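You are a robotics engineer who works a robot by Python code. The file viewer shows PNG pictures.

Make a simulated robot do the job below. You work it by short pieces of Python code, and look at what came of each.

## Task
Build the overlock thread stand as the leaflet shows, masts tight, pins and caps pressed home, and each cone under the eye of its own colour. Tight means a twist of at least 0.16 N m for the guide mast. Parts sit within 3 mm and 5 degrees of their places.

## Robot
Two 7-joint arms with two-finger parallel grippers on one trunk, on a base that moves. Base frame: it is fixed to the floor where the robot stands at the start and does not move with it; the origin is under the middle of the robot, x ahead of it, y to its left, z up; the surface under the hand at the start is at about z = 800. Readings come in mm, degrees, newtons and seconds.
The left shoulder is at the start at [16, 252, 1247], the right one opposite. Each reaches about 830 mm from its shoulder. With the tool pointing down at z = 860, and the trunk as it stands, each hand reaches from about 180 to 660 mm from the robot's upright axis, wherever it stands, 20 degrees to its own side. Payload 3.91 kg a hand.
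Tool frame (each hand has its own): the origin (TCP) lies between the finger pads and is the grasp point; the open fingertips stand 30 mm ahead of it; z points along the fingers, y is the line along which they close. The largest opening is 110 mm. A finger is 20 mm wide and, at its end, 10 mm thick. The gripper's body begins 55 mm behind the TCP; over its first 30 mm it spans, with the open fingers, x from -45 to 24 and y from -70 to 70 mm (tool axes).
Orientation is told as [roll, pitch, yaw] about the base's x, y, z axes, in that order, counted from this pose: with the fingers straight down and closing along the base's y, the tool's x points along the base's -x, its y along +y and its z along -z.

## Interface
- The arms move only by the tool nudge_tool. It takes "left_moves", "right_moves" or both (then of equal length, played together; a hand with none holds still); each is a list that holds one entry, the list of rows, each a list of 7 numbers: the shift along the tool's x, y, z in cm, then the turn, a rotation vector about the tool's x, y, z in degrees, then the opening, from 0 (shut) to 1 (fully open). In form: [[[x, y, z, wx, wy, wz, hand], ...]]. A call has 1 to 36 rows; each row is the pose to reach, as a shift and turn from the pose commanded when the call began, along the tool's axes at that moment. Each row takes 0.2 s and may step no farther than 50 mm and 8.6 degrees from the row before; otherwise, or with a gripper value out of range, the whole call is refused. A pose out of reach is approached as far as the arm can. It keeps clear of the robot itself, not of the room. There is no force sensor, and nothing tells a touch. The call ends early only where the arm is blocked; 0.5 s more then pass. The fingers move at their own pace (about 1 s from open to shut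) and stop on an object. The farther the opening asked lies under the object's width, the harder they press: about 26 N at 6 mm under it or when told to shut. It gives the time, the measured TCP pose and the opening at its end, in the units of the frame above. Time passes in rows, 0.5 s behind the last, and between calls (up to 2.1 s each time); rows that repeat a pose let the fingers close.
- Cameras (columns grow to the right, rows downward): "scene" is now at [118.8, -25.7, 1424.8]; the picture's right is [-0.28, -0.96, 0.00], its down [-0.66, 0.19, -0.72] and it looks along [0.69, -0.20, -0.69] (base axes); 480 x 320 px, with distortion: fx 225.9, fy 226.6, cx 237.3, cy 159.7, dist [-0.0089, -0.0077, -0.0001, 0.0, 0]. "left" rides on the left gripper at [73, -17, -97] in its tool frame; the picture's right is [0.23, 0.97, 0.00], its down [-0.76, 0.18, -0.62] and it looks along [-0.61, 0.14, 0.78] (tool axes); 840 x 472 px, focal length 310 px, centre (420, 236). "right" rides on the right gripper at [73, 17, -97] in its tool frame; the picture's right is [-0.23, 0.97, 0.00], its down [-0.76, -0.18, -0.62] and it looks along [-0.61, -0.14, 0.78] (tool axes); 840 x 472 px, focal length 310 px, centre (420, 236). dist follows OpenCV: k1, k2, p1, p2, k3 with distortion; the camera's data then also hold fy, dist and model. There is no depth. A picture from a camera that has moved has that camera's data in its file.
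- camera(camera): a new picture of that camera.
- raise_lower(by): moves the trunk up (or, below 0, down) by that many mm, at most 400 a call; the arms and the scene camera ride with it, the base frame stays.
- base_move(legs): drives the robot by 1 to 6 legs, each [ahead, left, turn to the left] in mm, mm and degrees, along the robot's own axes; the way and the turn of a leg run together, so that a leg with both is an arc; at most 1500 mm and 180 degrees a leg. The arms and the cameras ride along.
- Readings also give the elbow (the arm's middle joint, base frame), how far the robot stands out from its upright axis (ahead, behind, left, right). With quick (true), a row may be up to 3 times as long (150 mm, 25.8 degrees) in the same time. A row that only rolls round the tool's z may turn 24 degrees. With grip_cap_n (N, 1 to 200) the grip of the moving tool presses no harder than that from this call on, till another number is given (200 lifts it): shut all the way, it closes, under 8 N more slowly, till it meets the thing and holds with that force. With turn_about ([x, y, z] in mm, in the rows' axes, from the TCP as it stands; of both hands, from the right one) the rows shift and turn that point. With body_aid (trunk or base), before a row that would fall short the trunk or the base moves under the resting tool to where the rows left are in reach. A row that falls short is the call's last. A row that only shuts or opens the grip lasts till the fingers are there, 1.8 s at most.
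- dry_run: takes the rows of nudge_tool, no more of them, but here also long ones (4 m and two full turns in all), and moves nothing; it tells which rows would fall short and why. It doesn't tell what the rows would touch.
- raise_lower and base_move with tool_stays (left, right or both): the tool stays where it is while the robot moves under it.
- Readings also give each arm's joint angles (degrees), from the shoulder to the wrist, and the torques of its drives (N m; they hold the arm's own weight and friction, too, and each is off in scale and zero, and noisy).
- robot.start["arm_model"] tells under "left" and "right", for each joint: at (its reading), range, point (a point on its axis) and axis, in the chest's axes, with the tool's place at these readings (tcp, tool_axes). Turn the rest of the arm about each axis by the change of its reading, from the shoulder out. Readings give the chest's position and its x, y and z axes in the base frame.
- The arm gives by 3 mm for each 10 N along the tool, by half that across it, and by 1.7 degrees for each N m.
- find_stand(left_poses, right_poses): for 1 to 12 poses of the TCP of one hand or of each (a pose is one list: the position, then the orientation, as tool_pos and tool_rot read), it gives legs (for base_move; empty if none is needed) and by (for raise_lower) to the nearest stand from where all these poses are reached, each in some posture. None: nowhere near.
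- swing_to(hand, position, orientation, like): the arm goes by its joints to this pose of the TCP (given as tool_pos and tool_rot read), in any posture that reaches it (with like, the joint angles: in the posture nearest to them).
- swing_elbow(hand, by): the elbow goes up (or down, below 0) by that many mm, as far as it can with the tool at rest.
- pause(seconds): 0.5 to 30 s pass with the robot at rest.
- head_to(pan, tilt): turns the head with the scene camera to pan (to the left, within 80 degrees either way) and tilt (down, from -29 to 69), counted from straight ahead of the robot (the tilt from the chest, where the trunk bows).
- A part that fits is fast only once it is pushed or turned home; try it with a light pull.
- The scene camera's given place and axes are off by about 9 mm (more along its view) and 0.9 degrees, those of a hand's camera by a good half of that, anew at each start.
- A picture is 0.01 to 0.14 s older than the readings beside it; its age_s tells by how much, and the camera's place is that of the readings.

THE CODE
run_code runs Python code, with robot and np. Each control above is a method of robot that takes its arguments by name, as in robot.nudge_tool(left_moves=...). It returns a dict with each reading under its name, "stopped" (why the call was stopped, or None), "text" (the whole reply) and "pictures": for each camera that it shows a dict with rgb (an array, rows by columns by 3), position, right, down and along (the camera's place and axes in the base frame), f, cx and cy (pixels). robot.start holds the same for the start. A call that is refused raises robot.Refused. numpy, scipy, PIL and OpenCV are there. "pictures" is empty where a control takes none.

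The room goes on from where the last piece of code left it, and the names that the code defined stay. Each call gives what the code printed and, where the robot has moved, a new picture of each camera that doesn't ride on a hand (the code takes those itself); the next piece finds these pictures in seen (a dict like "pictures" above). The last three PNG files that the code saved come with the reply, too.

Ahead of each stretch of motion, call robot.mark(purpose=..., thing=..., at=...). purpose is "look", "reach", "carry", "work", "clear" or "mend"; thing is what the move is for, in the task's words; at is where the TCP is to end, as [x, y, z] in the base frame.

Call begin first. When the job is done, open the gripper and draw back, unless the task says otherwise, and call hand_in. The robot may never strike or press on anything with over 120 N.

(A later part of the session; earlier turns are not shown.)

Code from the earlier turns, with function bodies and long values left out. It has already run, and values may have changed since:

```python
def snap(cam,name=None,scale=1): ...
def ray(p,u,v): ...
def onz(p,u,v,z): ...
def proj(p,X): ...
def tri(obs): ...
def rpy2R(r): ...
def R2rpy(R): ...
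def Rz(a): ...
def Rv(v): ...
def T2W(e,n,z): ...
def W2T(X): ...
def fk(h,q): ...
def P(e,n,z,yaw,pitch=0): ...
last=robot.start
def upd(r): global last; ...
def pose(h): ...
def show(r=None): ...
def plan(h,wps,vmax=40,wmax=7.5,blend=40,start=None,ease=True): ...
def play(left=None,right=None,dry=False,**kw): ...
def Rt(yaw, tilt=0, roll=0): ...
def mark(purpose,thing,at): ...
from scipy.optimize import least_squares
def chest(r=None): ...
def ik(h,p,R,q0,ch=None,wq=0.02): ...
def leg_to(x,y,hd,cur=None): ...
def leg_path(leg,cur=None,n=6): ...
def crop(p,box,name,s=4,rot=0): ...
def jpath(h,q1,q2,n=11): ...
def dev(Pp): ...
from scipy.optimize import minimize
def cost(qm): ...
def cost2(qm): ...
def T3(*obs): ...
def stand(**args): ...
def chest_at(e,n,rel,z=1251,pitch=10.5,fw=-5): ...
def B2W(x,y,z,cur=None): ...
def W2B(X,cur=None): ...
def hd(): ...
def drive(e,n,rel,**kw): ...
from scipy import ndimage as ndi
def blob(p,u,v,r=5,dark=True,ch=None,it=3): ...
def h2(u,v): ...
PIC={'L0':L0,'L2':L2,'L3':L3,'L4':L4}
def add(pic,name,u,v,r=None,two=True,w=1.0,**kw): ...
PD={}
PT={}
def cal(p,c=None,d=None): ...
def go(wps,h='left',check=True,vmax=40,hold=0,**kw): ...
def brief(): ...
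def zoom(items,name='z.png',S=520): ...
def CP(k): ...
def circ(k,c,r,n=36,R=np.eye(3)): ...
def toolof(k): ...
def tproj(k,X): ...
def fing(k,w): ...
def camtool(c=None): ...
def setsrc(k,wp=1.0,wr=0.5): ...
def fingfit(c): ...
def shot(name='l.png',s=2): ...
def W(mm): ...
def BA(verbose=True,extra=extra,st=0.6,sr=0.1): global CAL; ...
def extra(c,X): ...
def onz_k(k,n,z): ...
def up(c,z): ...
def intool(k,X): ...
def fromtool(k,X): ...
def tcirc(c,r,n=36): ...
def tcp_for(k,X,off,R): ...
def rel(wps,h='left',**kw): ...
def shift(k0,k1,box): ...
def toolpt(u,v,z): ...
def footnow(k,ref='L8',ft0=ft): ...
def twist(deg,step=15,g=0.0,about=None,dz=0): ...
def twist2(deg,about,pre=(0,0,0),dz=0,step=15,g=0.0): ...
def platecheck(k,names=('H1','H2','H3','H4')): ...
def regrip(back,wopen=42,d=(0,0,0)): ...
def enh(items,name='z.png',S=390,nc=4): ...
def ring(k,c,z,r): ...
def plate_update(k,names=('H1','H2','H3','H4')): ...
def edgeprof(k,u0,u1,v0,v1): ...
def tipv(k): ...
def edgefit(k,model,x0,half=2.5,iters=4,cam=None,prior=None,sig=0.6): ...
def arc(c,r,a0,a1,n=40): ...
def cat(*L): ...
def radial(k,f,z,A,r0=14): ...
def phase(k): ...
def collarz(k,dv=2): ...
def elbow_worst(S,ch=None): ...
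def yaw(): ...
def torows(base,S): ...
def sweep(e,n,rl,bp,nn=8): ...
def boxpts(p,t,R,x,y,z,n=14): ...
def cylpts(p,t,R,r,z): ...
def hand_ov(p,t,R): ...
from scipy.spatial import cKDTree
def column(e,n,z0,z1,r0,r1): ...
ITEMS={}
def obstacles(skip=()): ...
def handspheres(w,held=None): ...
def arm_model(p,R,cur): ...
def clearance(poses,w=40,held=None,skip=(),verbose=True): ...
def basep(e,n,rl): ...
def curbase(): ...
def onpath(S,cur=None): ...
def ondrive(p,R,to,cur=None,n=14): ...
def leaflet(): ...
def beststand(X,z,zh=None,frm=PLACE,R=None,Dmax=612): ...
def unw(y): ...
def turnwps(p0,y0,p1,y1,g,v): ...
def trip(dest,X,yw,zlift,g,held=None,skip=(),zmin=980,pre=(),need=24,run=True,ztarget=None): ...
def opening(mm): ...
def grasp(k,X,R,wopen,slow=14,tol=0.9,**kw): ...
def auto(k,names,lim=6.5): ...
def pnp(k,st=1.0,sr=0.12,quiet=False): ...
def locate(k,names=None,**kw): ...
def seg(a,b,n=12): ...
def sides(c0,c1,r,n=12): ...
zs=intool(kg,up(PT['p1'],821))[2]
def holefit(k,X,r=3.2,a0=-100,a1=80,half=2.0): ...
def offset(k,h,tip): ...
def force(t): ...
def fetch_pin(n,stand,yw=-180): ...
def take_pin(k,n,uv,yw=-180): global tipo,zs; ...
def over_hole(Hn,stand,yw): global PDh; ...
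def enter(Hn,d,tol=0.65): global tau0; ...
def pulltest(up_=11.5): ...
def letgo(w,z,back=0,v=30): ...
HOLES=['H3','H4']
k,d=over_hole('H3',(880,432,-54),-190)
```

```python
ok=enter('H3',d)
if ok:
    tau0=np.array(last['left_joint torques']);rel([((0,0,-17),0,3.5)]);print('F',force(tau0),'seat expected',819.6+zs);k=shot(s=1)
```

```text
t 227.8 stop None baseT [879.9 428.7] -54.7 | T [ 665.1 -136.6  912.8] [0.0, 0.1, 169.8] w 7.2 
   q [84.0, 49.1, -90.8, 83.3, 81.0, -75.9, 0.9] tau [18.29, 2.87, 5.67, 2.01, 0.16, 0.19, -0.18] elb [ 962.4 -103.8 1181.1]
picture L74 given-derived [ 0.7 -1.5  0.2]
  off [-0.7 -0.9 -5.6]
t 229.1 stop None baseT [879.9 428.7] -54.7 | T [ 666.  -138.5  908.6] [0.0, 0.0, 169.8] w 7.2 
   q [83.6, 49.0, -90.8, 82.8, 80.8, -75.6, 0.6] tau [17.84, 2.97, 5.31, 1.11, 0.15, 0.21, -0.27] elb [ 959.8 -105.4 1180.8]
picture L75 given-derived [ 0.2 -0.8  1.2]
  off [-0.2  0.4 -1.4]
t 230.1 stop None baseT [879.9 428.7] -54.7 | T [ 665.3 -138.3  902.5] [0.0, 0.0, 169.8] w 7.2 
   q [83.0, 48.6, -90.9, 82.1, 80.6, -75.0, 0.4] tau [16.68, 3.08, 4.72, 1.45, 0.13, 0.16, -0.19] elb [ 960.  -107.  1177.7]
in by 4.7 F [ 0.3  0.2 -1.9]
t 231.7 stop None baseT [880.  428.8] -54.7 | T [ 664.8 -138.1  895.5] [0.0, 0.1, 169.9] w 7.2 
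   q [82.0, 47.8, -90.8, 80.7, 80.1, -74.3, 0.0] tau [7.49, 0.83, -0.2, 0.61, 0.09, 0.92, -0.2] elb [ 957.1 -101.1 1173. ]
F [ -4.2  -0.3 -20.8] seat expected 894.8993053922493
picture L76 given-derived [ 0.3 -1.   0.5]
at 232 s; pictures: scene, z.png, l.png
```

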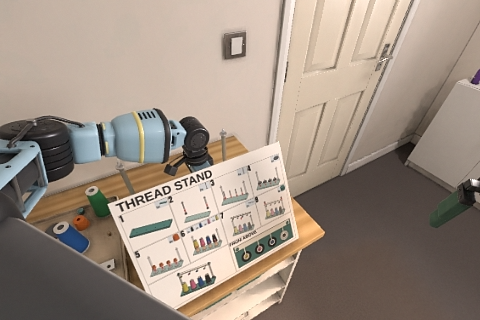

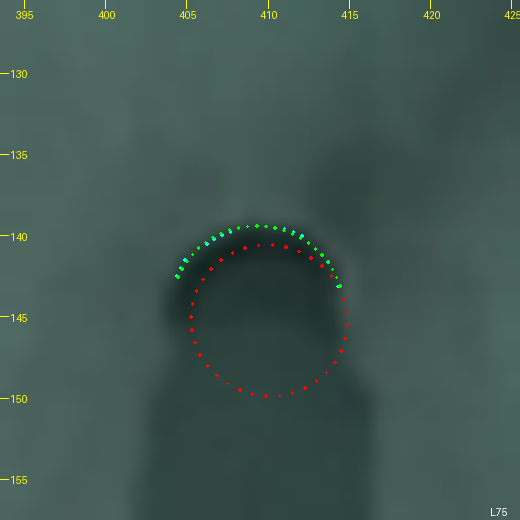

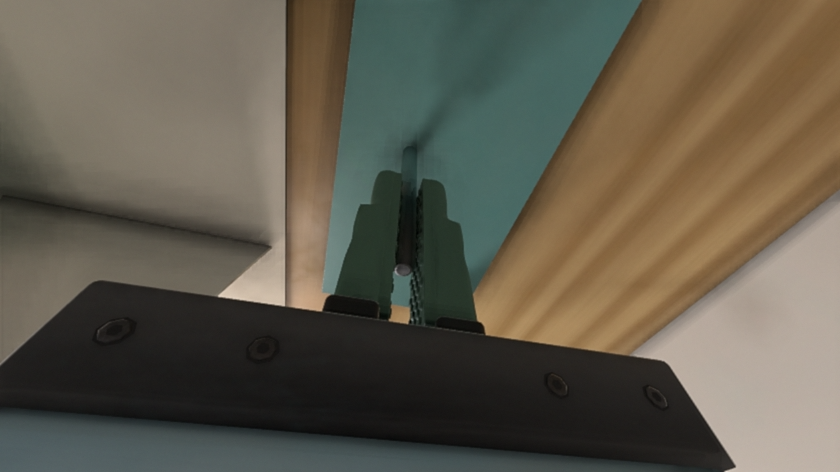

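```python
F=pulltest(12.5)
if F[2]>5:
    mark('clear','pin',up(PT['H3'],1000))
    letgo(24,1000,back=2.5);ITEMS['P3']=(*W2T(PT['H3'])[:2],820,914,4,4);HOLES=['H4']
    k=fetch_pin('p4',(790,490,-6),yw=-125)
```

```text
t 232.8 stop None baseT [879.9 428.7] -54.7 | T [ 665.2 -138.1  895.5] [0.0, -0.4, 169.7] w 7.2 
   q [82.0, 48.6, -90.5, 82.1, 79.7, -74.0, 0.5] tau [18.89, 4.31, 6.06, 1.88, 0.37, -0.61, -0.33] elb [ 961.6 -104.3 1170.7]
pull F [4.  1.3 7.6] rose 0.0
t 234.6 stop None baseT [879.9 428.7] -54.7 | T [ 665.6 -138.9 1002.5] [0.2, 0.0, 169.8] w 24.4 
   q [91.7, 52.1, -87.3, 88.8, 84.5, -85.8, 2.4] tau [17.88, 2.06, 5.8, 1.23, 0.23, 0.06, -0.27] elb [ 972.9 -112.2 1217.2]
transit z 1063 T [ 930.7 -291.4 1063. ] yaw -190 -174
clear [('finger/sL', 21), ('forearm/endwall', 36), ('body/endwall', 41), ('elbow/endwall', 42), ('wrist/endwall', 46)] reach 479 512 q2 49 81
t 237.0 stop None baseT [879.9 428.7] -54.7 | T [ 929.2 -290.8 1063.2] [-0.2, 0.1, -173.4] w 26.3 
   q [92.5, 85.2, -80.8, 84.5, 89.4, -91.5, -18.4] tau [9.66, 3.32, 6.04, 1.43, 0.06, 0.05, -0.22] elb [1160.4  -82.  1247.9]
t 239.7 stop None baseT [788.7 491.2] -6.5 | T [1357.4   46.7 1062.4] [-0.1, 0.1, -125.2] w 26.3 
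   q [92.4, 85.1, -80.8, 84.5, 89.3, -91.5, -18.3] tau [10.11, 2.89, 5.76, 0.74, 0.2, 0.07, -0.22] elb [1360.8  355.3 1244.9]
clear [('forearm/endwall', 37), ('body/endwall', 41), ('finger/yellow', 44), ('elbow/endwall', 44), ('wrist/endwall', 46)] reach 513 521 q2 81 81
t 241.1 stop None baseT [788.6 491.3] -6.5 | T [1366.4   53.3  961.7] [-0.1, 0.2, -125.2] w 23.9 
   q [81.2, 84.1, -85.8, 82.0, 90.2, -75.5, -19.9] tau [9.89, 6.57, 5.39, 1.1, 0.22, 0.15, -0.26] elb [1357.7  351.  1230.2]
picture L77 given-derived [ 0.6 -0.6  0.6]
pnp L77 ['hA', 'hB', 'eyeY', 'eyeP'] [-0.37, 0.88, 0.94, 0.06, 0.01, -0.06] maxres 0.16
at 241 s; pictures: scene, l.png, z.png
```

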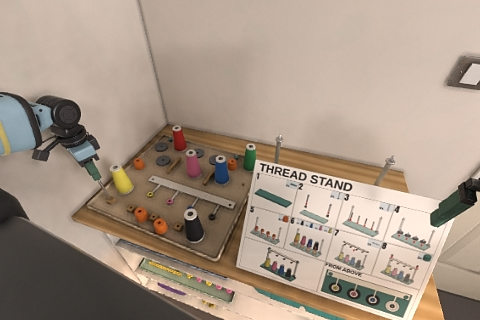

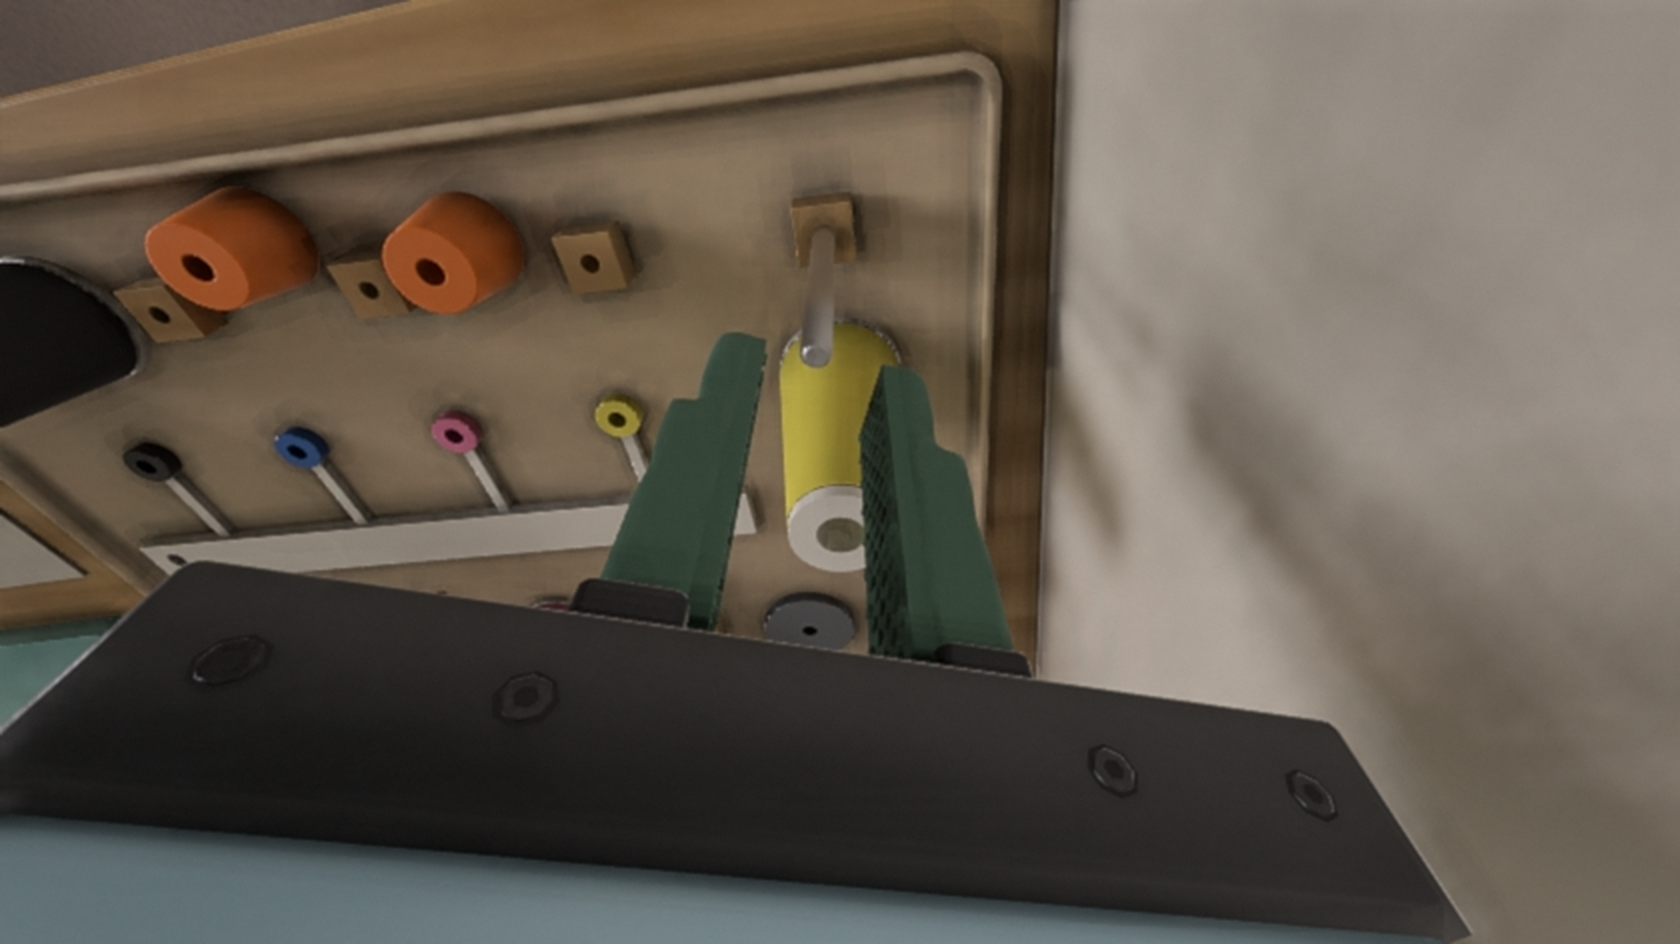

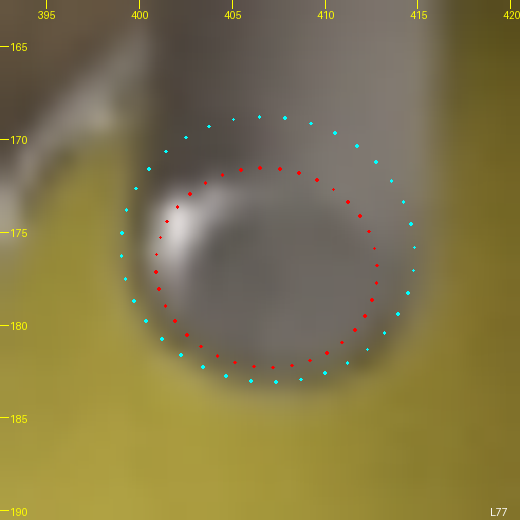

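```python
for n,uv,others in(('p1',(159,315),[('L48',825,231)]),('p2',(369,290),[('L63',823,237)]),('p3',(590,264),[('L71',824,234)])):
    ob=[(CP(k),*blob(PIC[k],*h2(*uv),7))]
    for kk,u,v in others: locate(kk,quiet=True);ob.append((CP(kk),*blob(PIC[kk],*h2(u,v),7)))
    X,e=tri(ob);print(n,W2T(X),e,W2T(PT[n]))
k=take_pin(k,'p4',(407.5,177.9),yw=-125)
```

```text
p1 [1095.6   71.   820.7] [0.0, 0.0] [1095.1   71.2  914.9]
p2 [1185.3   64.9  820.7] [0.0, 0.0] [1185.1   64.9  915. ]
p3 [1274.8   58.6  820.2] [0.0, 0.0] [1274.7   58.6  915. ]
[1364.7   52.2  915. ]
t 242.6 stop None baseT [788.6 491.3] -6.5 | T [1363.5   51.6  897.5] [0.0, 0.0, -125.0] w 21.7 
   q [74.4, 79.8, -88.2, 77.0, 90.9, -66.0, -20.4] tau [10.42, 7.92, 4.9, 0.52, 0.18, 0.23, -0.32] elb [1350.6  334.7 1212. ]
off in tool [0.6 1.6 1.4]
t 243.3 stop None baseT [788.6 491.3] -6.5 | T [1365.4   52.9  896.3] [0.0, 0.0, -125.0] w 7.2 
   q [74.3, 79.8, -88.2, 76.8, 91.1, -65.9, -20.7] tau [11.13, 8.92, 5.17, 0.29, 0.23, 0.07, -0.34] elb [1347.6  335.  1209.3]
picture L78 given-derived [ 1.5 -1.4  0.4]
pnp L78 ['hB', 'eyeY', 'eyeP'] [-0.85, -0.64, 0.49, 0.01, -0.03, 0.08] maxres 0.18
t 244.7 stop None baseT [788.6 491.3] -6.5 | T [1365.3   50.6  957. ] [0.0, 0.0, -125.0] w 7.3 
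   q [78.7, 83.5, -83.6, 81.3, 89.9, -74.9, -19.6] tau [10.28, 7.45, 5.62, 0.57, 0.24, 0.03, -0.26] elb [1359.6  348.7 1225.8]
picture L79 given-derived [2.3 0.1 0.4]
expected [ 0.1 -0.1 75.8] tip [-0.1 -0.5 87.8]
at 245 s; pictures: scene, l.png, z.png
```

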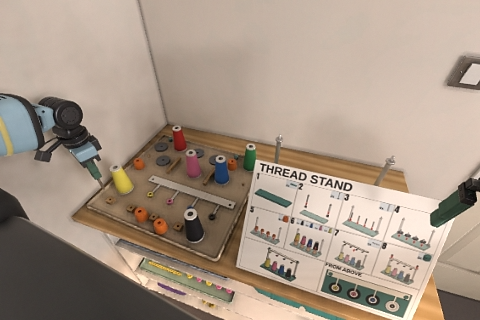

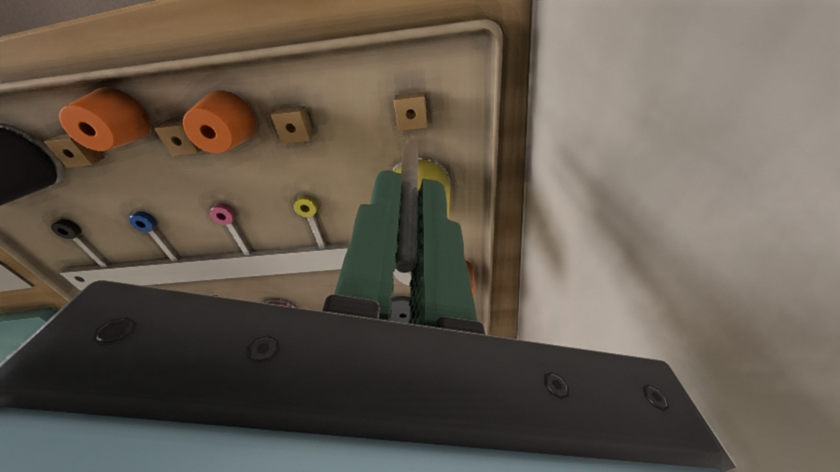

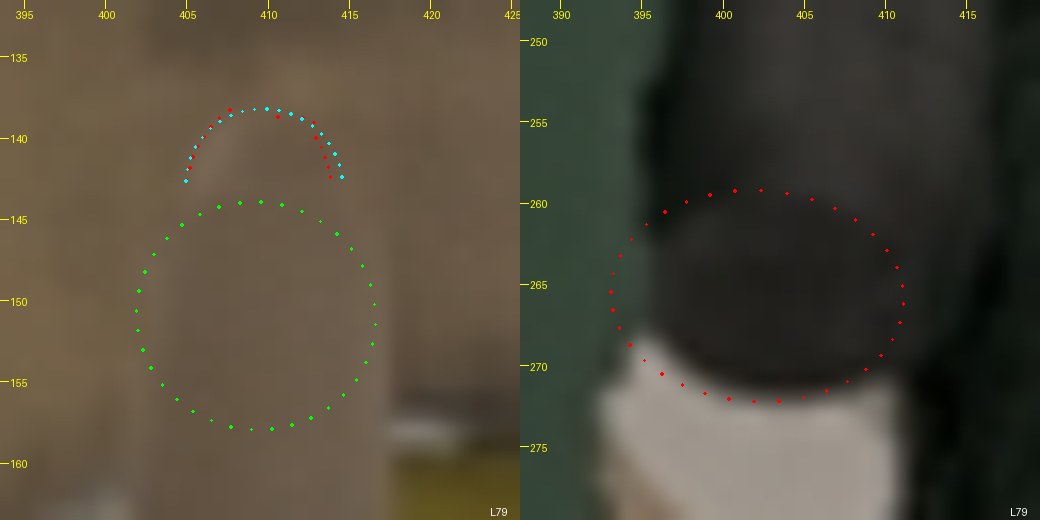

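```python
tipo=np.array([0.0,0.05,88.1])
k,d=over_hole('H4',(835,432,-56),-276)
```

```text
transit z 1040 T [1058.9  -68.7 1040. ] yaw -125 -226
clear [('finger/sL', 30), ('held/yellow', 33), ('held/P3', 36), ('held/sL', 36), ('held/P1', 38)] reach 490 522 q2 44 80
t 248.3 stop None baseT [788.6 491.3] -6.5 | T [1060.   -70.7 1038.8] [0.2, 0.1, 134.3] w 7.3 
   q [93.8, 48.2, -83.3, 83.2, 85.4, -91.0, -83.4] tau [18.6, 2.03, 6.02, 1.47, 0.19, 0.24, -0.21] elb [1235.3  182.1 1226.3]
t 250.9 stop None baseT [836.4 435.1] -55.3 | T [ 589.  -140.8 1040.6] [0.3, 0.2, 85.5] w 7.3 
   q [93.8, 48.2, -83.3, 83.2, 85.4, -91.0, -83.4] tau [18.46, 2.61, 6.05, 1.25, 0.2, 0.21, -0.24] elb [ 899.1 -110.  1222.3]
picture L80 given-derived [ 2.2 -0.3  0.3]
pnp L80 ['H4'] [1.81, -0.19, -0.1, -0.02, -0.12, -0.03] maxres 0.08
clear [('body/sR', 21), ('cam/sR', 28), ('neck/sR', 31), ('finger/sR', 38), ('wrist/sR', 52)] reach 523 542 q2 40 42
t 253.0 stop None baseT [836.5 435. ] -55.3 | T [ 584.7 -137.4  918.8] [0.2, 0.1, 83.9] w 7.3 
   q [83.2, 44.2, -87.0, 76.5, 80.1, -78.4, -86.5] tau [19.99, 3.12, 5.32, 2.21, 0.08, 0.12, -0.18] elb [ 883.6  -95.8 1176. ]
picture L81 given-derived [1.6 0.7 0.1]
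pnp L81 ['H4'] [0.82, 0.42, 0.14, 0.02, -0.04, -0.01] maxres 0.03
[ 0.1  0.4 99.2] [ -0.4  -0.2 -11.1]
at 253 s; pictures: scene, l.png, z.png
```

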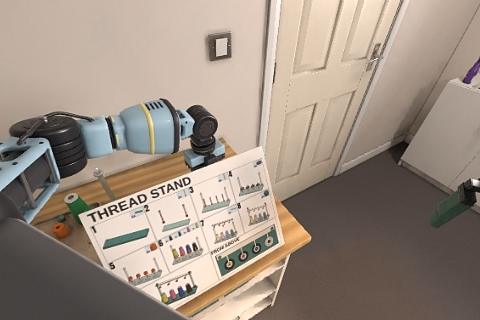

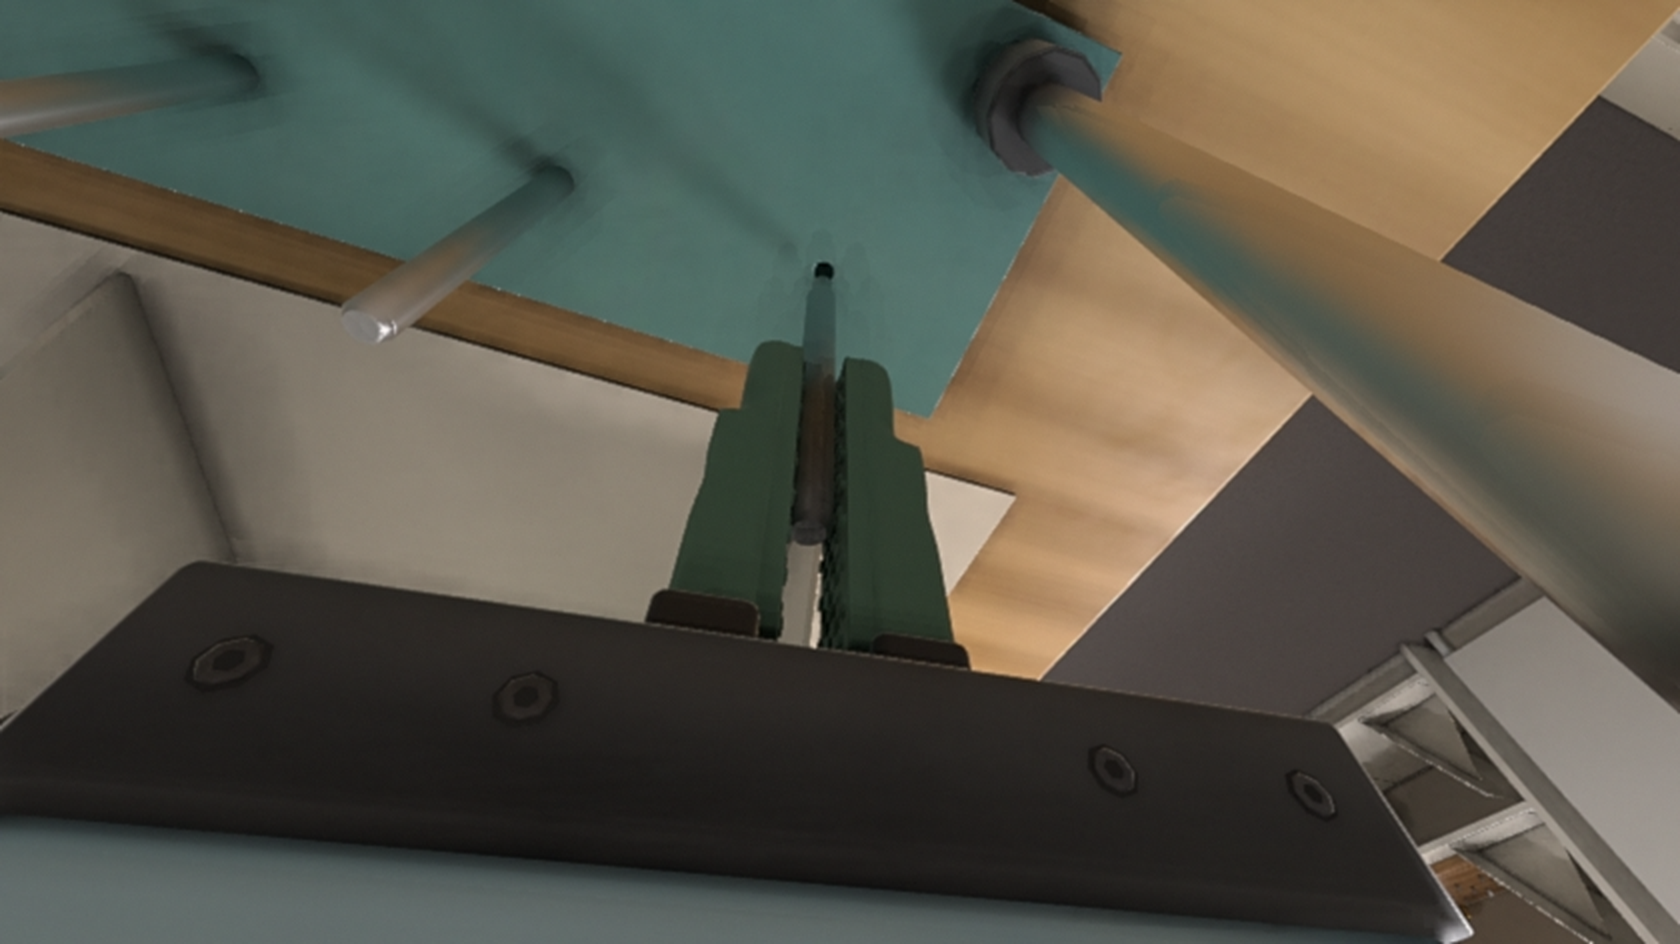

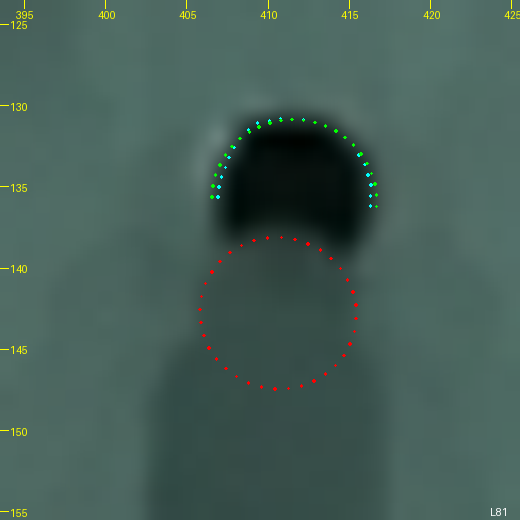

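```python
ok=enter('H4',d)
if ok:
    tau0=np.array(last['left_joint torques']);rel([((0,0,-17.5),0,3.5)]);F=force(tau0);print('F',F,'seat expected',819.6+76.3);k=shot(s=1)
    if abs(pose('left')[0][2]-895.5)<2.5: F=pulltest(12.5)
```

```text
t 254.0 stop None baseT [836.5 435. ] -55.3 | T [ 584.4 -136.3  914.1] [0.1, 0.1, 83.9] w 7.3 
   q [82.6, 44.0, -87.1, 76.3, 79.8, -77.8, -86.5] tau [19.37, 3.97, 5.66, 1.85, 0.11, 0.23, -0.19] elb [ 881.9  -95.2 1169.2]
picture L82 given-derived [-0.  -0.7 -0.4]
  off [-0.9 -0.3 -6.4]
t 254.9 stop None baseT [836.5 435. ] -55.3 | T [ 583.  -136.   909.4] [0.1, 0.1, 83.9] w 7.3 
   q [82.2, 43.5, -87.1, 75.5, 79.6, -77.5, -86.7] tau [19.37, 3.06, 5.65, 1.57, 0.08, 0.2, -0.24] elb [ 879.6  -95.8 1171. ]
picture L83 given-derived [ 1.9 -0.2 -1. ]
  off [ 0.8 -0.8 -1.7]
t 255.6 stop None baseT [836.5 435. ] -55.3 | T [ 583.7 -136.8  908.7] [0.2, 0.2, 83.9] w 7.3 
   q [82.2, 43.7, -87.1, 75.6, 79.6, -77.4, -86.8] tau [18.38, 3.24, 5.68, 1.95, 0.19, 0.26, -0.37] elb [ 880.2  -92.9 1170.2]
picture L84 given-derived [ 1.5 -0.   0.6]
  off [ 0.2 -0.6 -1. ]
t 256.7 stop None baseT [836.5 435. ] -55.3 | T [ 584.5 -136.4  905.9] [0.1, 0.3, 83.9] w 7.3 
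   q [81.9, 43.4, -87.1, 75.1, 79.4, -77.2, -87.0] tau [15.93, 3.52, 4.15, 1.28, 0.2, 0.66, -0.27] elb [ 882.6  -96.7 1168.3]
in by 1.8 F [-1.4 -1.  -6. ]
at 257 s; pictures: scene, l.png, z.png
```

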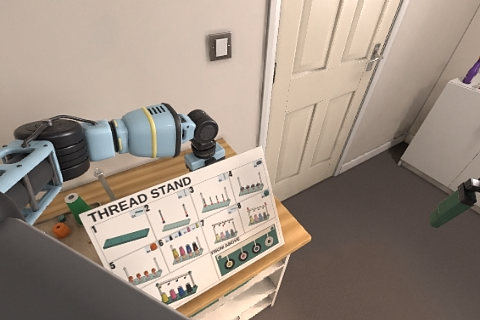

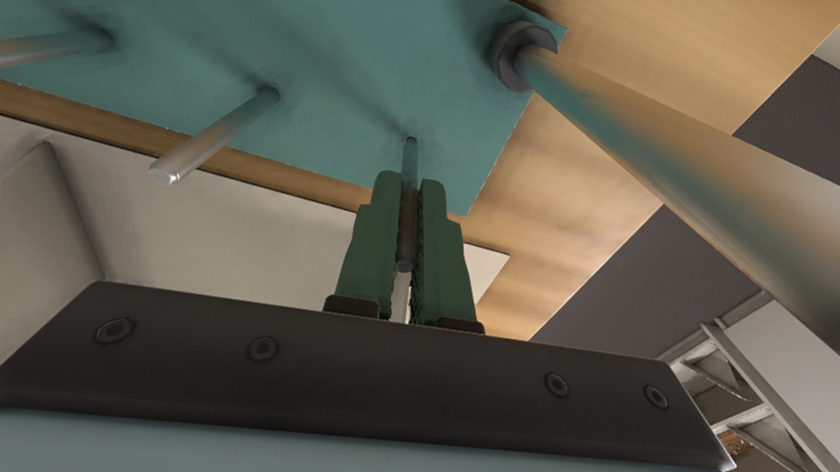

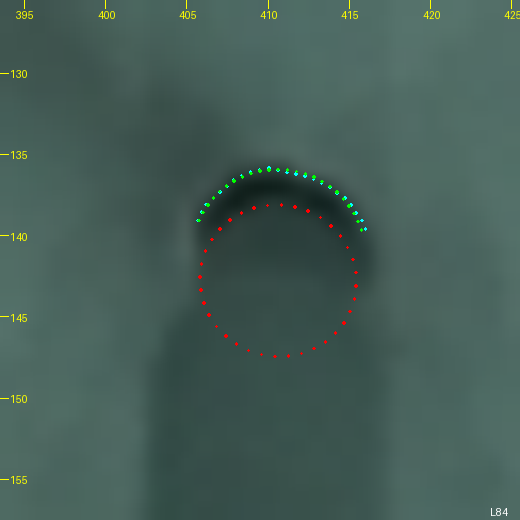

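```python
k=shot(s=1);PD[k]=PDh.copy()
h,E,M=holefit(k,PT['H4'],a0=-80,a1=60,half=3);d=offset(k,h,tipo);print('  off',d,h)
zoom([('L84',410,142,14,[tcirc(tipo,2.9)]),(k,410,142,14,[tcirc(tipo,2.9),E,M]),('L53',410,142,14)])
enh([('L84',410,143,12),(k,410,143,12),('L53',410,143,12)],'y.png',S=500,nc=3)
print(shift('L84',k,(240,70,300,120)),shift('L84',k,(440,190,520,280)),shift('L84',k,(392,255,414,278)))
```

```text
picture L85 given-derived [ 1.3 -1.3 -0.1]
  off [ 0.2 -0.5  1.8] [ 0.5 -0.1 86.3]
(array([-0.5,  2.6]), np.float64(0.9664177894592285)) (array([0.6, 2.9]), np.float64(0.9560434818267822)) (array([0.1, 0. ]), np.float64(0.9590720534324646))
at 257 s; pictures: l.png, z.png, y.png
```

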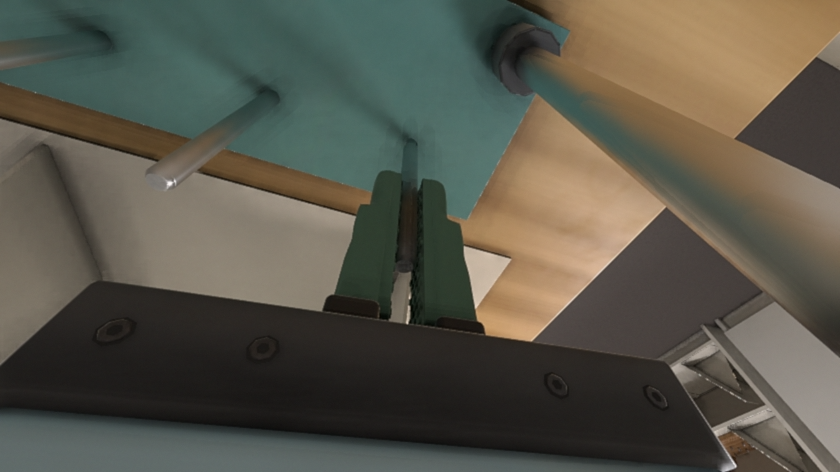

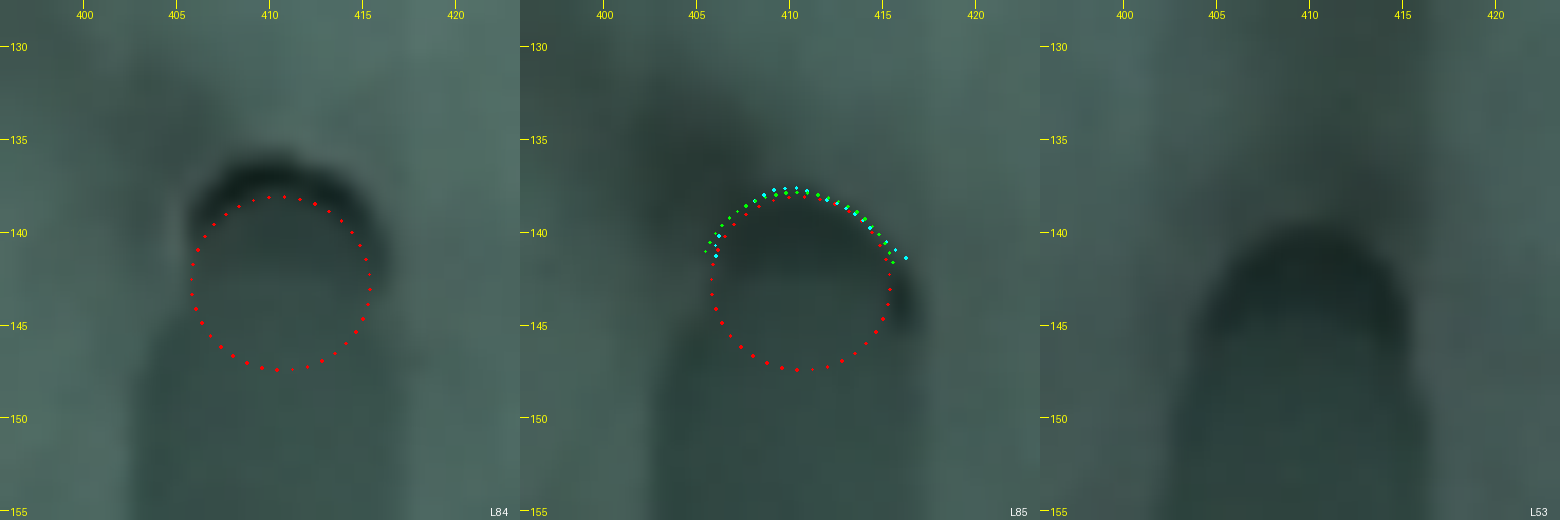

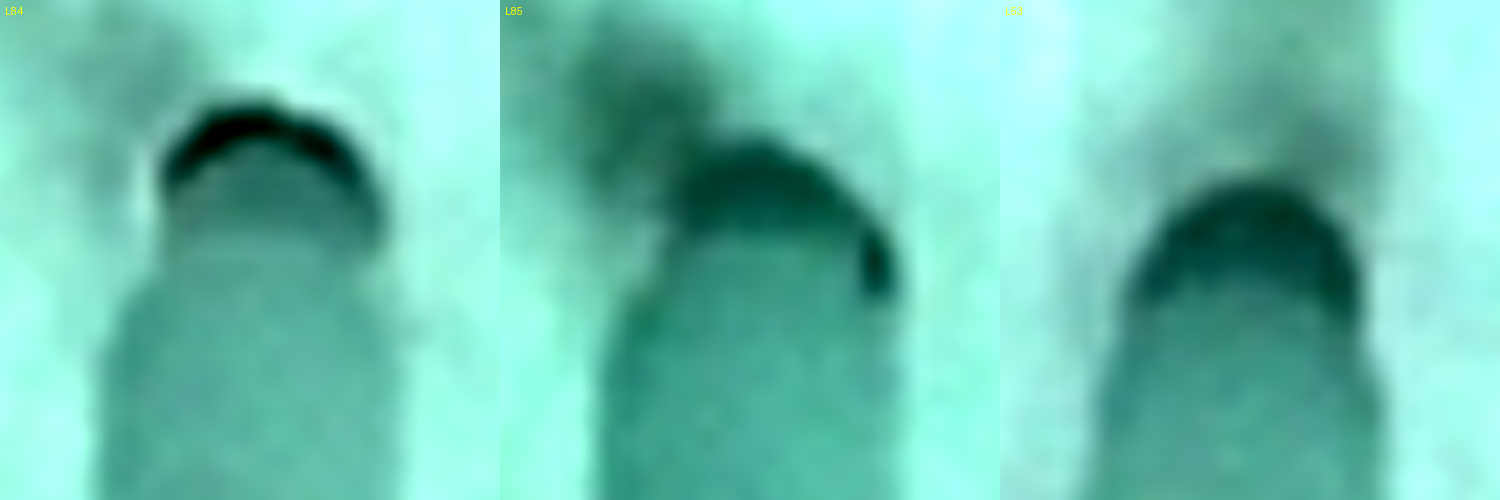

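```python
mark('mend','pin',up(PT['H4'],900))
dd=W2T(pose('left')[1]@[-1.0,0.7,0]);print(dd)
rel([((dd[0],dd[1],0.5),0,0.6),((dd[0],dd[1],-1),0,1)]);print('F',force(tau0))
k=shot(s=1);enh([('L85',410,143,12),(k,410,143,12)],'y.png',S=500,nc=2)
```

```text
[-0.8  0.9 -0. ]
t 258.0 stop None baseT [836.5 434.9] -55.3 | T [ 583.9 -137.3  905.2] [-0.1, 0.2, 84.0] w 7.3 
   q [82.0, 43.1, -87.1, 74.7, 79.4, -77.5, -87.0] tau [15.53, 2.2, 3.19, 1.76, 0.32, 0.89, -0.24] elb [ 879.3  -95.  1169.5]
F [-2.8 -0.1 -7.9]
picture L86 given-derived [ 1.  -0.5  0.9]
at 258 s; pictures: scene, l.png, y.png
```

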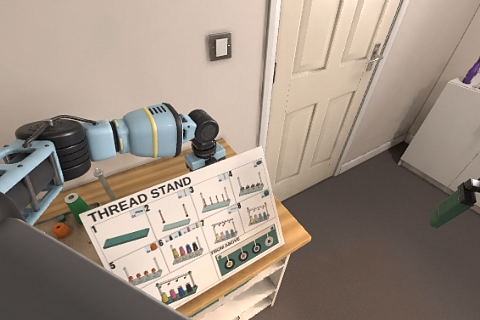

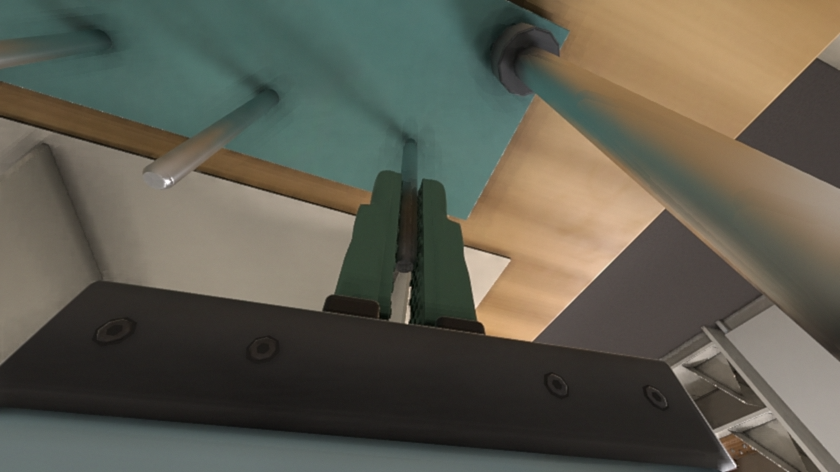

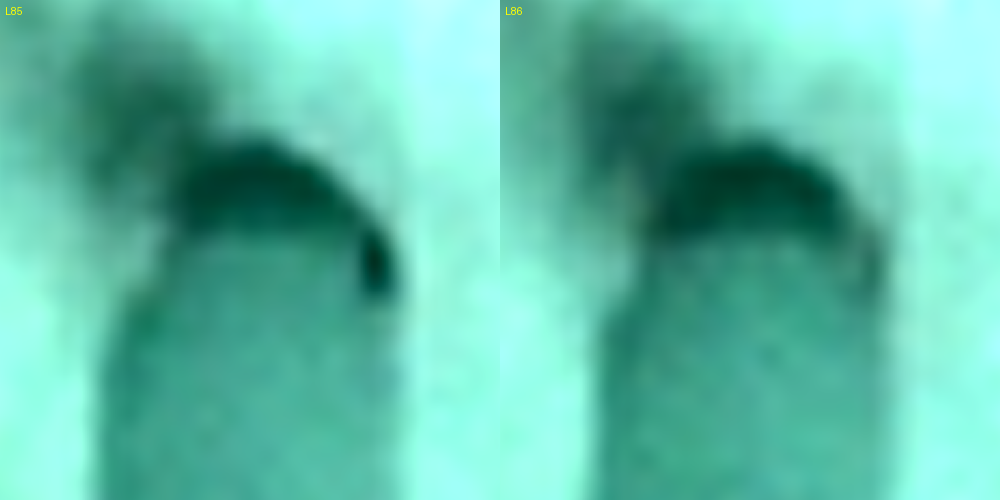

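```python
def relpose(k0,k1,feats):
    """pose correction of k1 from patches of k0 whose heights are known; feats: (u,v,z,half)"""
    p0=CP(k0);p1=cal(PIC[k1]);Xs=[];U=[]
    g=[np.hypot(*np.gradient(ndi.gaussian_filter(PIC[k]['rgb'].astype(np.float32).mean(2),0.8))) for k in(k0,k1)]
    for u,v,z,hf in feats:
        X=onz(p0,u,v,z);yy,xx=np.mgrid[-hf:hf+1,-hf:hf+1].astype(float)
        W3=np.array([onz(p0,u+a,v+b,z) for a,b in((0,0),(1,0),(0,1))]);q=np.array([proj(p1,w) for w in W3]);Aff=np.c_[q[1]-q[0],q[2]-q[0]]
        a=ndi.map_coordinates(g[0],[v+yy,u+xx],order=1);a=(a-a.mean())/a.std()
        def c(d):
            b=ndi.map_coordinates(g[1],[q[0][1]+d[1]+Aff[1,0]*xx+Aff[1,1]*yy,q[0][0]+d[0]+Aff[0,0]*xx+Aff[0,1]*yy],order=1);return -np.mean(a*(b-b.mean())/(b.std()+1e-6))
        d0=np.array(min(((x,y) for x in range(-6,7) for y in range(-6,7)),key=c),float)
        s=minimize(c,d0,method='Nelder-Mead',options=dict(xatol=.02,initial_simplex=d0+[[0,0],[.5,0],[0,.5]]))
        if -s.fun>0.6: Xs.append(X);U.append(q[0]+s.x)
    f=lambda d:np.r_[np.ravel([(proj(cal(PIC[k1],None,d),X)-u)/0.2 for X,u in zip(Xs,U)]),d[:3]/1.2,d[3:]/0.12]
    s=least_squares(f,np.zeros(6),loss='soft_l1');PD[k1]=s.x
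    print('relpose',k1,len(Xs),np.round(s.x,2).tolist(),'res',np.round(np.abs(s.fun[:-6]).max()*.2,2))
FE=[(277,89,819.6,11),(118,36,819.6,12),(465,207,819.6,8),(559,26,819.6,8),(507,246,803,9),(63,135,803,10),(184,162,913,12)]
h81,_,_=holefit('L81',PT['H4']);Hw=fromtool('L81',h81)
for kk in('L83','L84','L85','L86'):
    relpose('L81',kk,FE);print(kk,'hole in tool',intool(kk,Hw),'tip',tipo)
```

```text
relpose L83 7 [1.37, -0.18, -0.36, -0.02, 0.02, -0.04] res 2.11
L83 hole in tool [ 1.1 -0.4 89.3] tip [ 0.   0.1 88.1]
relpose L84 7 [1.43, -0.12, 0.2, -0.03, 0.0, -0.02] res 1.18
L84 hole in tool [ 0.2  0.2 89.2] tip [ 0.   0.1 88.1]
relpose L85 6 [1.01, -0.76, 0.24, -0.03, 0.04, 0.01] res 0.09
L85 hole in tool [-0.4  0.7 86.4] tip [ 0.   0.1 88.1]
relpose L86 6 [0.97, 0.47, 1.06, -0.09, 0.02, -0.03] res 0.08
L86 hole in tool [ 0.   0.3 86.6] tip [ 0.   0.1 88.1]
at 258 s; pictures: none, as the robot has not moved
```

```python
def wiggle(r=1.2,dz0=2.5,dz1=-1.0,n=8,c=(0,0)):
    p,R=pose('left');S=[(p+[0,0,dz0],R,0.0)]
    for i in range(n):
        a=np.pi+2*np.pi*i/n;S.append((p+R@[c[0]+r*np.cos(a),c[1]+r*np.sin(a),0]+[0,0,dz0+(dz1-dz0)*0.5*(i+1)/n],R,0.0))
    S.append((p+R@[c[0],c[1],0]+[0,0,dz1],R,0.0));play(left=S);brief()
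wiggle(c=(0.2,-0.2));print('F',force(tau0))
k=shot(s=1);relpose('L81',k,FE);print(intool(k,Hw))
```

```text
t 260.3 stop None baseT [836.4 434.9] -55.3 | T [ 584.3 -136.5  902.9] [0.0, -0.3, 84.0] w 7.3 
   q [81.5, 43.1, -86.9, 74.5, 79.6, -77.2, -87.3] tau [17.67, 4.39, 4.78, 1.44, 0.01, 0.22, -0.32] elb [ 879.7  -95.7 1168.6]
F [ 0.7 -1.4 -1.7]
picture L87 given-derived [0.7 1.1 0.5]
relpose L87 6 [0.26, 0.29, 0.51, -0.1, -0.03, 0.01] res 0.21
[ 1.4 -0.1 83.7]
at 260 s; pictures: scene, l.png
```

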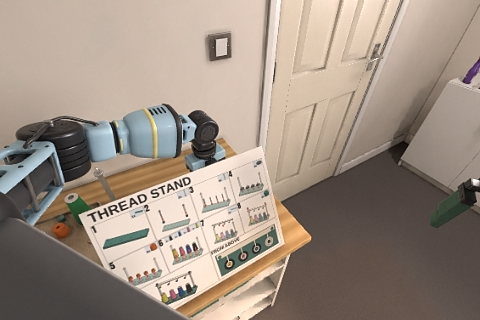

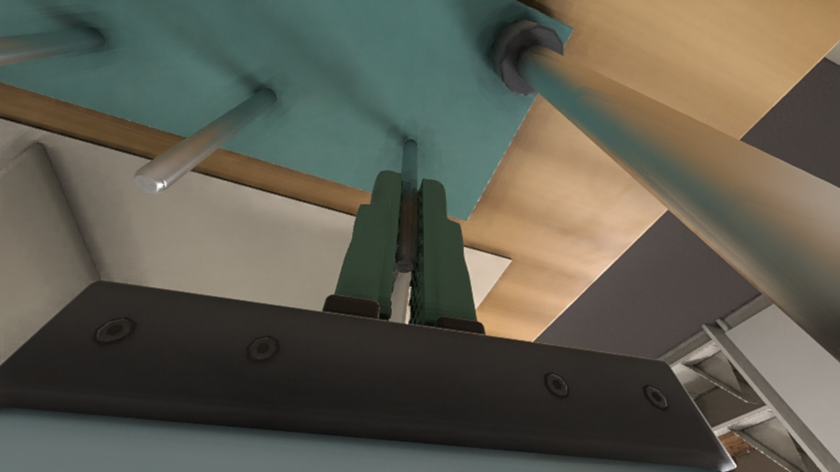

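```python
mark('work','pin',up(PT['H4'],896))
tau0=np.array(last['left_joint torques']);rel([((0,0,-18),0,3.5)]);F=force(tau0);print('F',F,'seat expected',819.6+76.3)
k=shot(s=1);relpose('L81',k,FE);print(intool(k,Hw),shift('L87',k,(392,255,414,278)))
if abs(pose('left')[0][2]-895.5)<2.5: F=pulltest(13.5)
```

```text
t 261.9 stop None baseT [836.5 435. ] -55.3 | T [ 583.3 -135.9  894.3] [0.0, -0.2, 84.1] w 7.4 
   q [80.5, 42.3, -86.8, 72.9, 79.2, -76.4, -87.9] tau [7.05, 1.74, -0.83, 0.44, -0.19, 1.15, -0.24] elb [ 876.9  -92.7 1162.7]
F [ -5.2  -0.8 -23.6] seat expected 895.9
picture L88 given-derived [ 1.1 -0.6  1.7]
relpose L88 6 [1.09, -0.2, 1.07, -0.16, 0.0, -0.02] res 0.23
[ 1.3 -0.1 75.7] (array([0.1, 0.2]), np.float64(0.924632728099823))
t 263.3 stop None baseT [836.5 435. ] -55.3 | T [ 583.7 -136.3  894. ] [0.1, -0.4, 84.0] w 7.3 
   q [80.6, 42.9, -86.5, 74.0, 79.1, -76.6, -87.5] tau [22.78, 4.33, 6.73, 1.21, 0.03, 0.12, -0.29] elb [ 879.5  -92.8 1164.4]
pull F [ 0.2 -0.2  9. ] rose -0.3
at 263 s; pictures: scene, l.png
```

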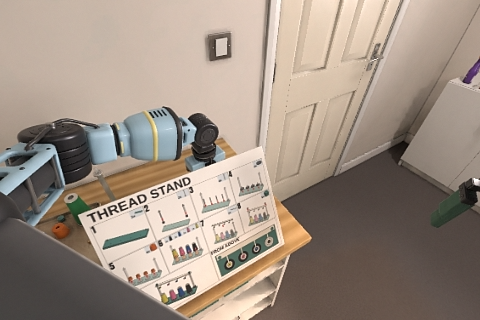

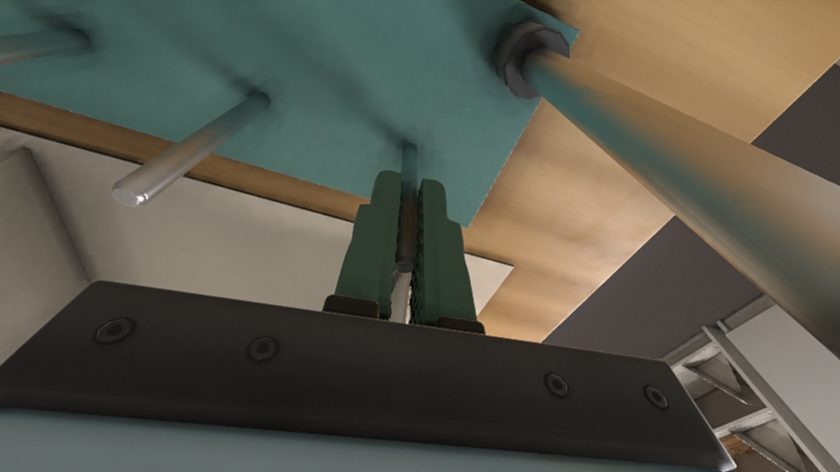

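```python
mark('clear','pin',up(PT['H4'],1060))
letgo(40,1062,back=3);ITEMS['P4']=(*W2T(PT['H4'])[:2],820,914,4,4)
k=shot();kPins=k
locate('L69',quiet=True);locate('L61',quiet=True)
EXTRA={}
def linepts(a,b,r=4):
    a=np.array(a);b=np.array(b);return np.vstack([a+np.linspace(0,1,int(np.linalg.norm(b-a)/4)+2)[:,None]*(b-a)+o for o in([r,0,0],[-r,0,0],[0,r,0],[0,-r,0])])
f4=lambda u,v,z:W2T(onz(CP('L4'),*h2(u,v),z))
s1=(f4(743,364,821),f4(729,452,821));s2=(f4(941,410,821),f4(912,488,821));print(s1,s2)
EXTRA['slat1']=linepts(*s1);EXTRA['slat2']=linepts(*s2)
cs=[f4(1326,150,815),f4(1022,602,815),f4(527,503,815),W2T(onz(CP('L8'),*h2(1658,62),815))];print(cs)
EXTRA['rim']=np.vstack([linepts(cs[i],cs[(i+1)%4],3) for i in range(4)])
PT['cap1']=onz(CP('L14'),*h2(331,77),821);print('cap1',W2T(PT['cap1']),f4(656,523,821),'cap2',W2T(PT['cap2']),f4(982,583,821))
for n in('cap1','cap2'): ITEMS[n]=(*W2T(PT[n])[:2],807,821,9,9)
ITEMS['peg1']=(1379,-189,807,815,4,4)
for n in('d1','d2','d3','d4'): ITEMS[n]=(*W2T(PT[n])[:2],807,815,27,27)
_obs=obstacles
def obstacles(skip=()):
    t,nm=_obs(skip);X=[t.data];N=[nm]
    for n,v in EXTRA.items():
        if n not in skip: X.append(v);N.append(np.array([n]*len(v)))
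    return cKDTree(np.vstack(X)),np.concatenate(N)
x,E,M=edgefit('L30',lambda x:arc([*PT['d2'][:2],815],x[0],100,260,40),[27]);print('disc r',x)
x,E,M=edgefit('L30',lambda x:arc([x[1],x[2],815],x[0],0,350,30),[4.4,*PT['d2'][:2]]);print('disc hole r',x[0])
def bestyaw(n,z,w,stand,ys=range(-280,-60,10),skip=()):
    o=[(round(clearance([(up(PT[n],zz),Rt(y),basep(*stand)) for zz in(z,z+25,z+50,z+75,z+110)],w,skip=[n,*skip],verbose=False)),y) for y in ys];print(n,o)
for n,s in(('d1',(880,450,-27)),('d2',(895,432,-39)),('d3',(895,432,-39)),('d4',(895,432,-42))): bestyaw(n,838,68,s)
```

```text
t 265.8 stop None baseT [836.5 435. ] -55.3 | T [ 584.6 -136.1 1065.1] [0.1, -0.4, 84.1] w 40.5 
   q [95.0, 46.7, -80.9, 81.8, 86.1, -94.7, -84.8] tau [18.93, 1.67, 5.88, 1.35, 0.24, 0.11, -0.21] elb [ 889.2 -107.4 1231.3]
picture L89 given-derived [ 0.1 -0.9  1.4]
  drop eyeP 1.7
(array([1093.5, -113.4,  821. ]), array([1089.7, -197.2,  821. ])) (array([1250.1, -124.7,  821. ]), array([1248.4, -206.3,  821. ]))
[array([1428.7,   96.4,  815. ]), array([1401.5, -338. ,  815. ]), array([ 916.1, -292.8,  815. ]), array([948. , 128.1, 815. ])]
cap1 [1028.5 -291.9  821. ] [1031.1 -289.9  821. ] cap2 [1349.3 -314.9  821. ] [1348.1 -311.7  821. ]
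disc r [27.5]
disc hole r 4.459888127929019
d1 [(10, -280), (10, -270), (11, -260), (13, -250), (17, -240), (21, -230), (25, -220), (26, -210), (26, -200), (25, -190), (24, -180), (22, -170), (21, -160), (18, -150), (15, -140), (12, -130), (10, -120), (10, -110), (10, -100), (10, -90), (11, -80), (13, -70)]
d2 [(-3, -280), (-3, -270), (-1, -260), (0, -250), (4, -240), (2, -230), (-3, -220), (-6, -210), (-6, -200), (-4, -190), (1, -180), (8, -170), (8, -160), (4, -150), (0, -140), (-1, -130), (-3, -120), (-3, -110), (-3, -100), (-3, -90), (-1, -80), (0, -70)]
d3 [(11, -280), (11, -270), (14, -260), (14, -250), (10, -240), (5, -230), (4, -220), (3, -210), (3, -200), (3, -190), (3, -180), (4, -170), (7, -160), (11, -150), (14, -140), (11, -130), (11, -120), (12, -110), (8, -100), (8, -90), (12, -80), (14, -70)]
d4 [(8, -280), (11, -270), (16, -260), (21, -250), (16, -240), (13, -230), (10, -220), (9, -210), (9, -200), (9, -190), (9, -180), (9, -170), (10, -160), (6, -150), (5, -140), (8, -130), (8, -120), (8, -110), (8, -100), (7, -90), (5, -80), (7, -70)]
at 266 s; pictures: scene, l.png
```

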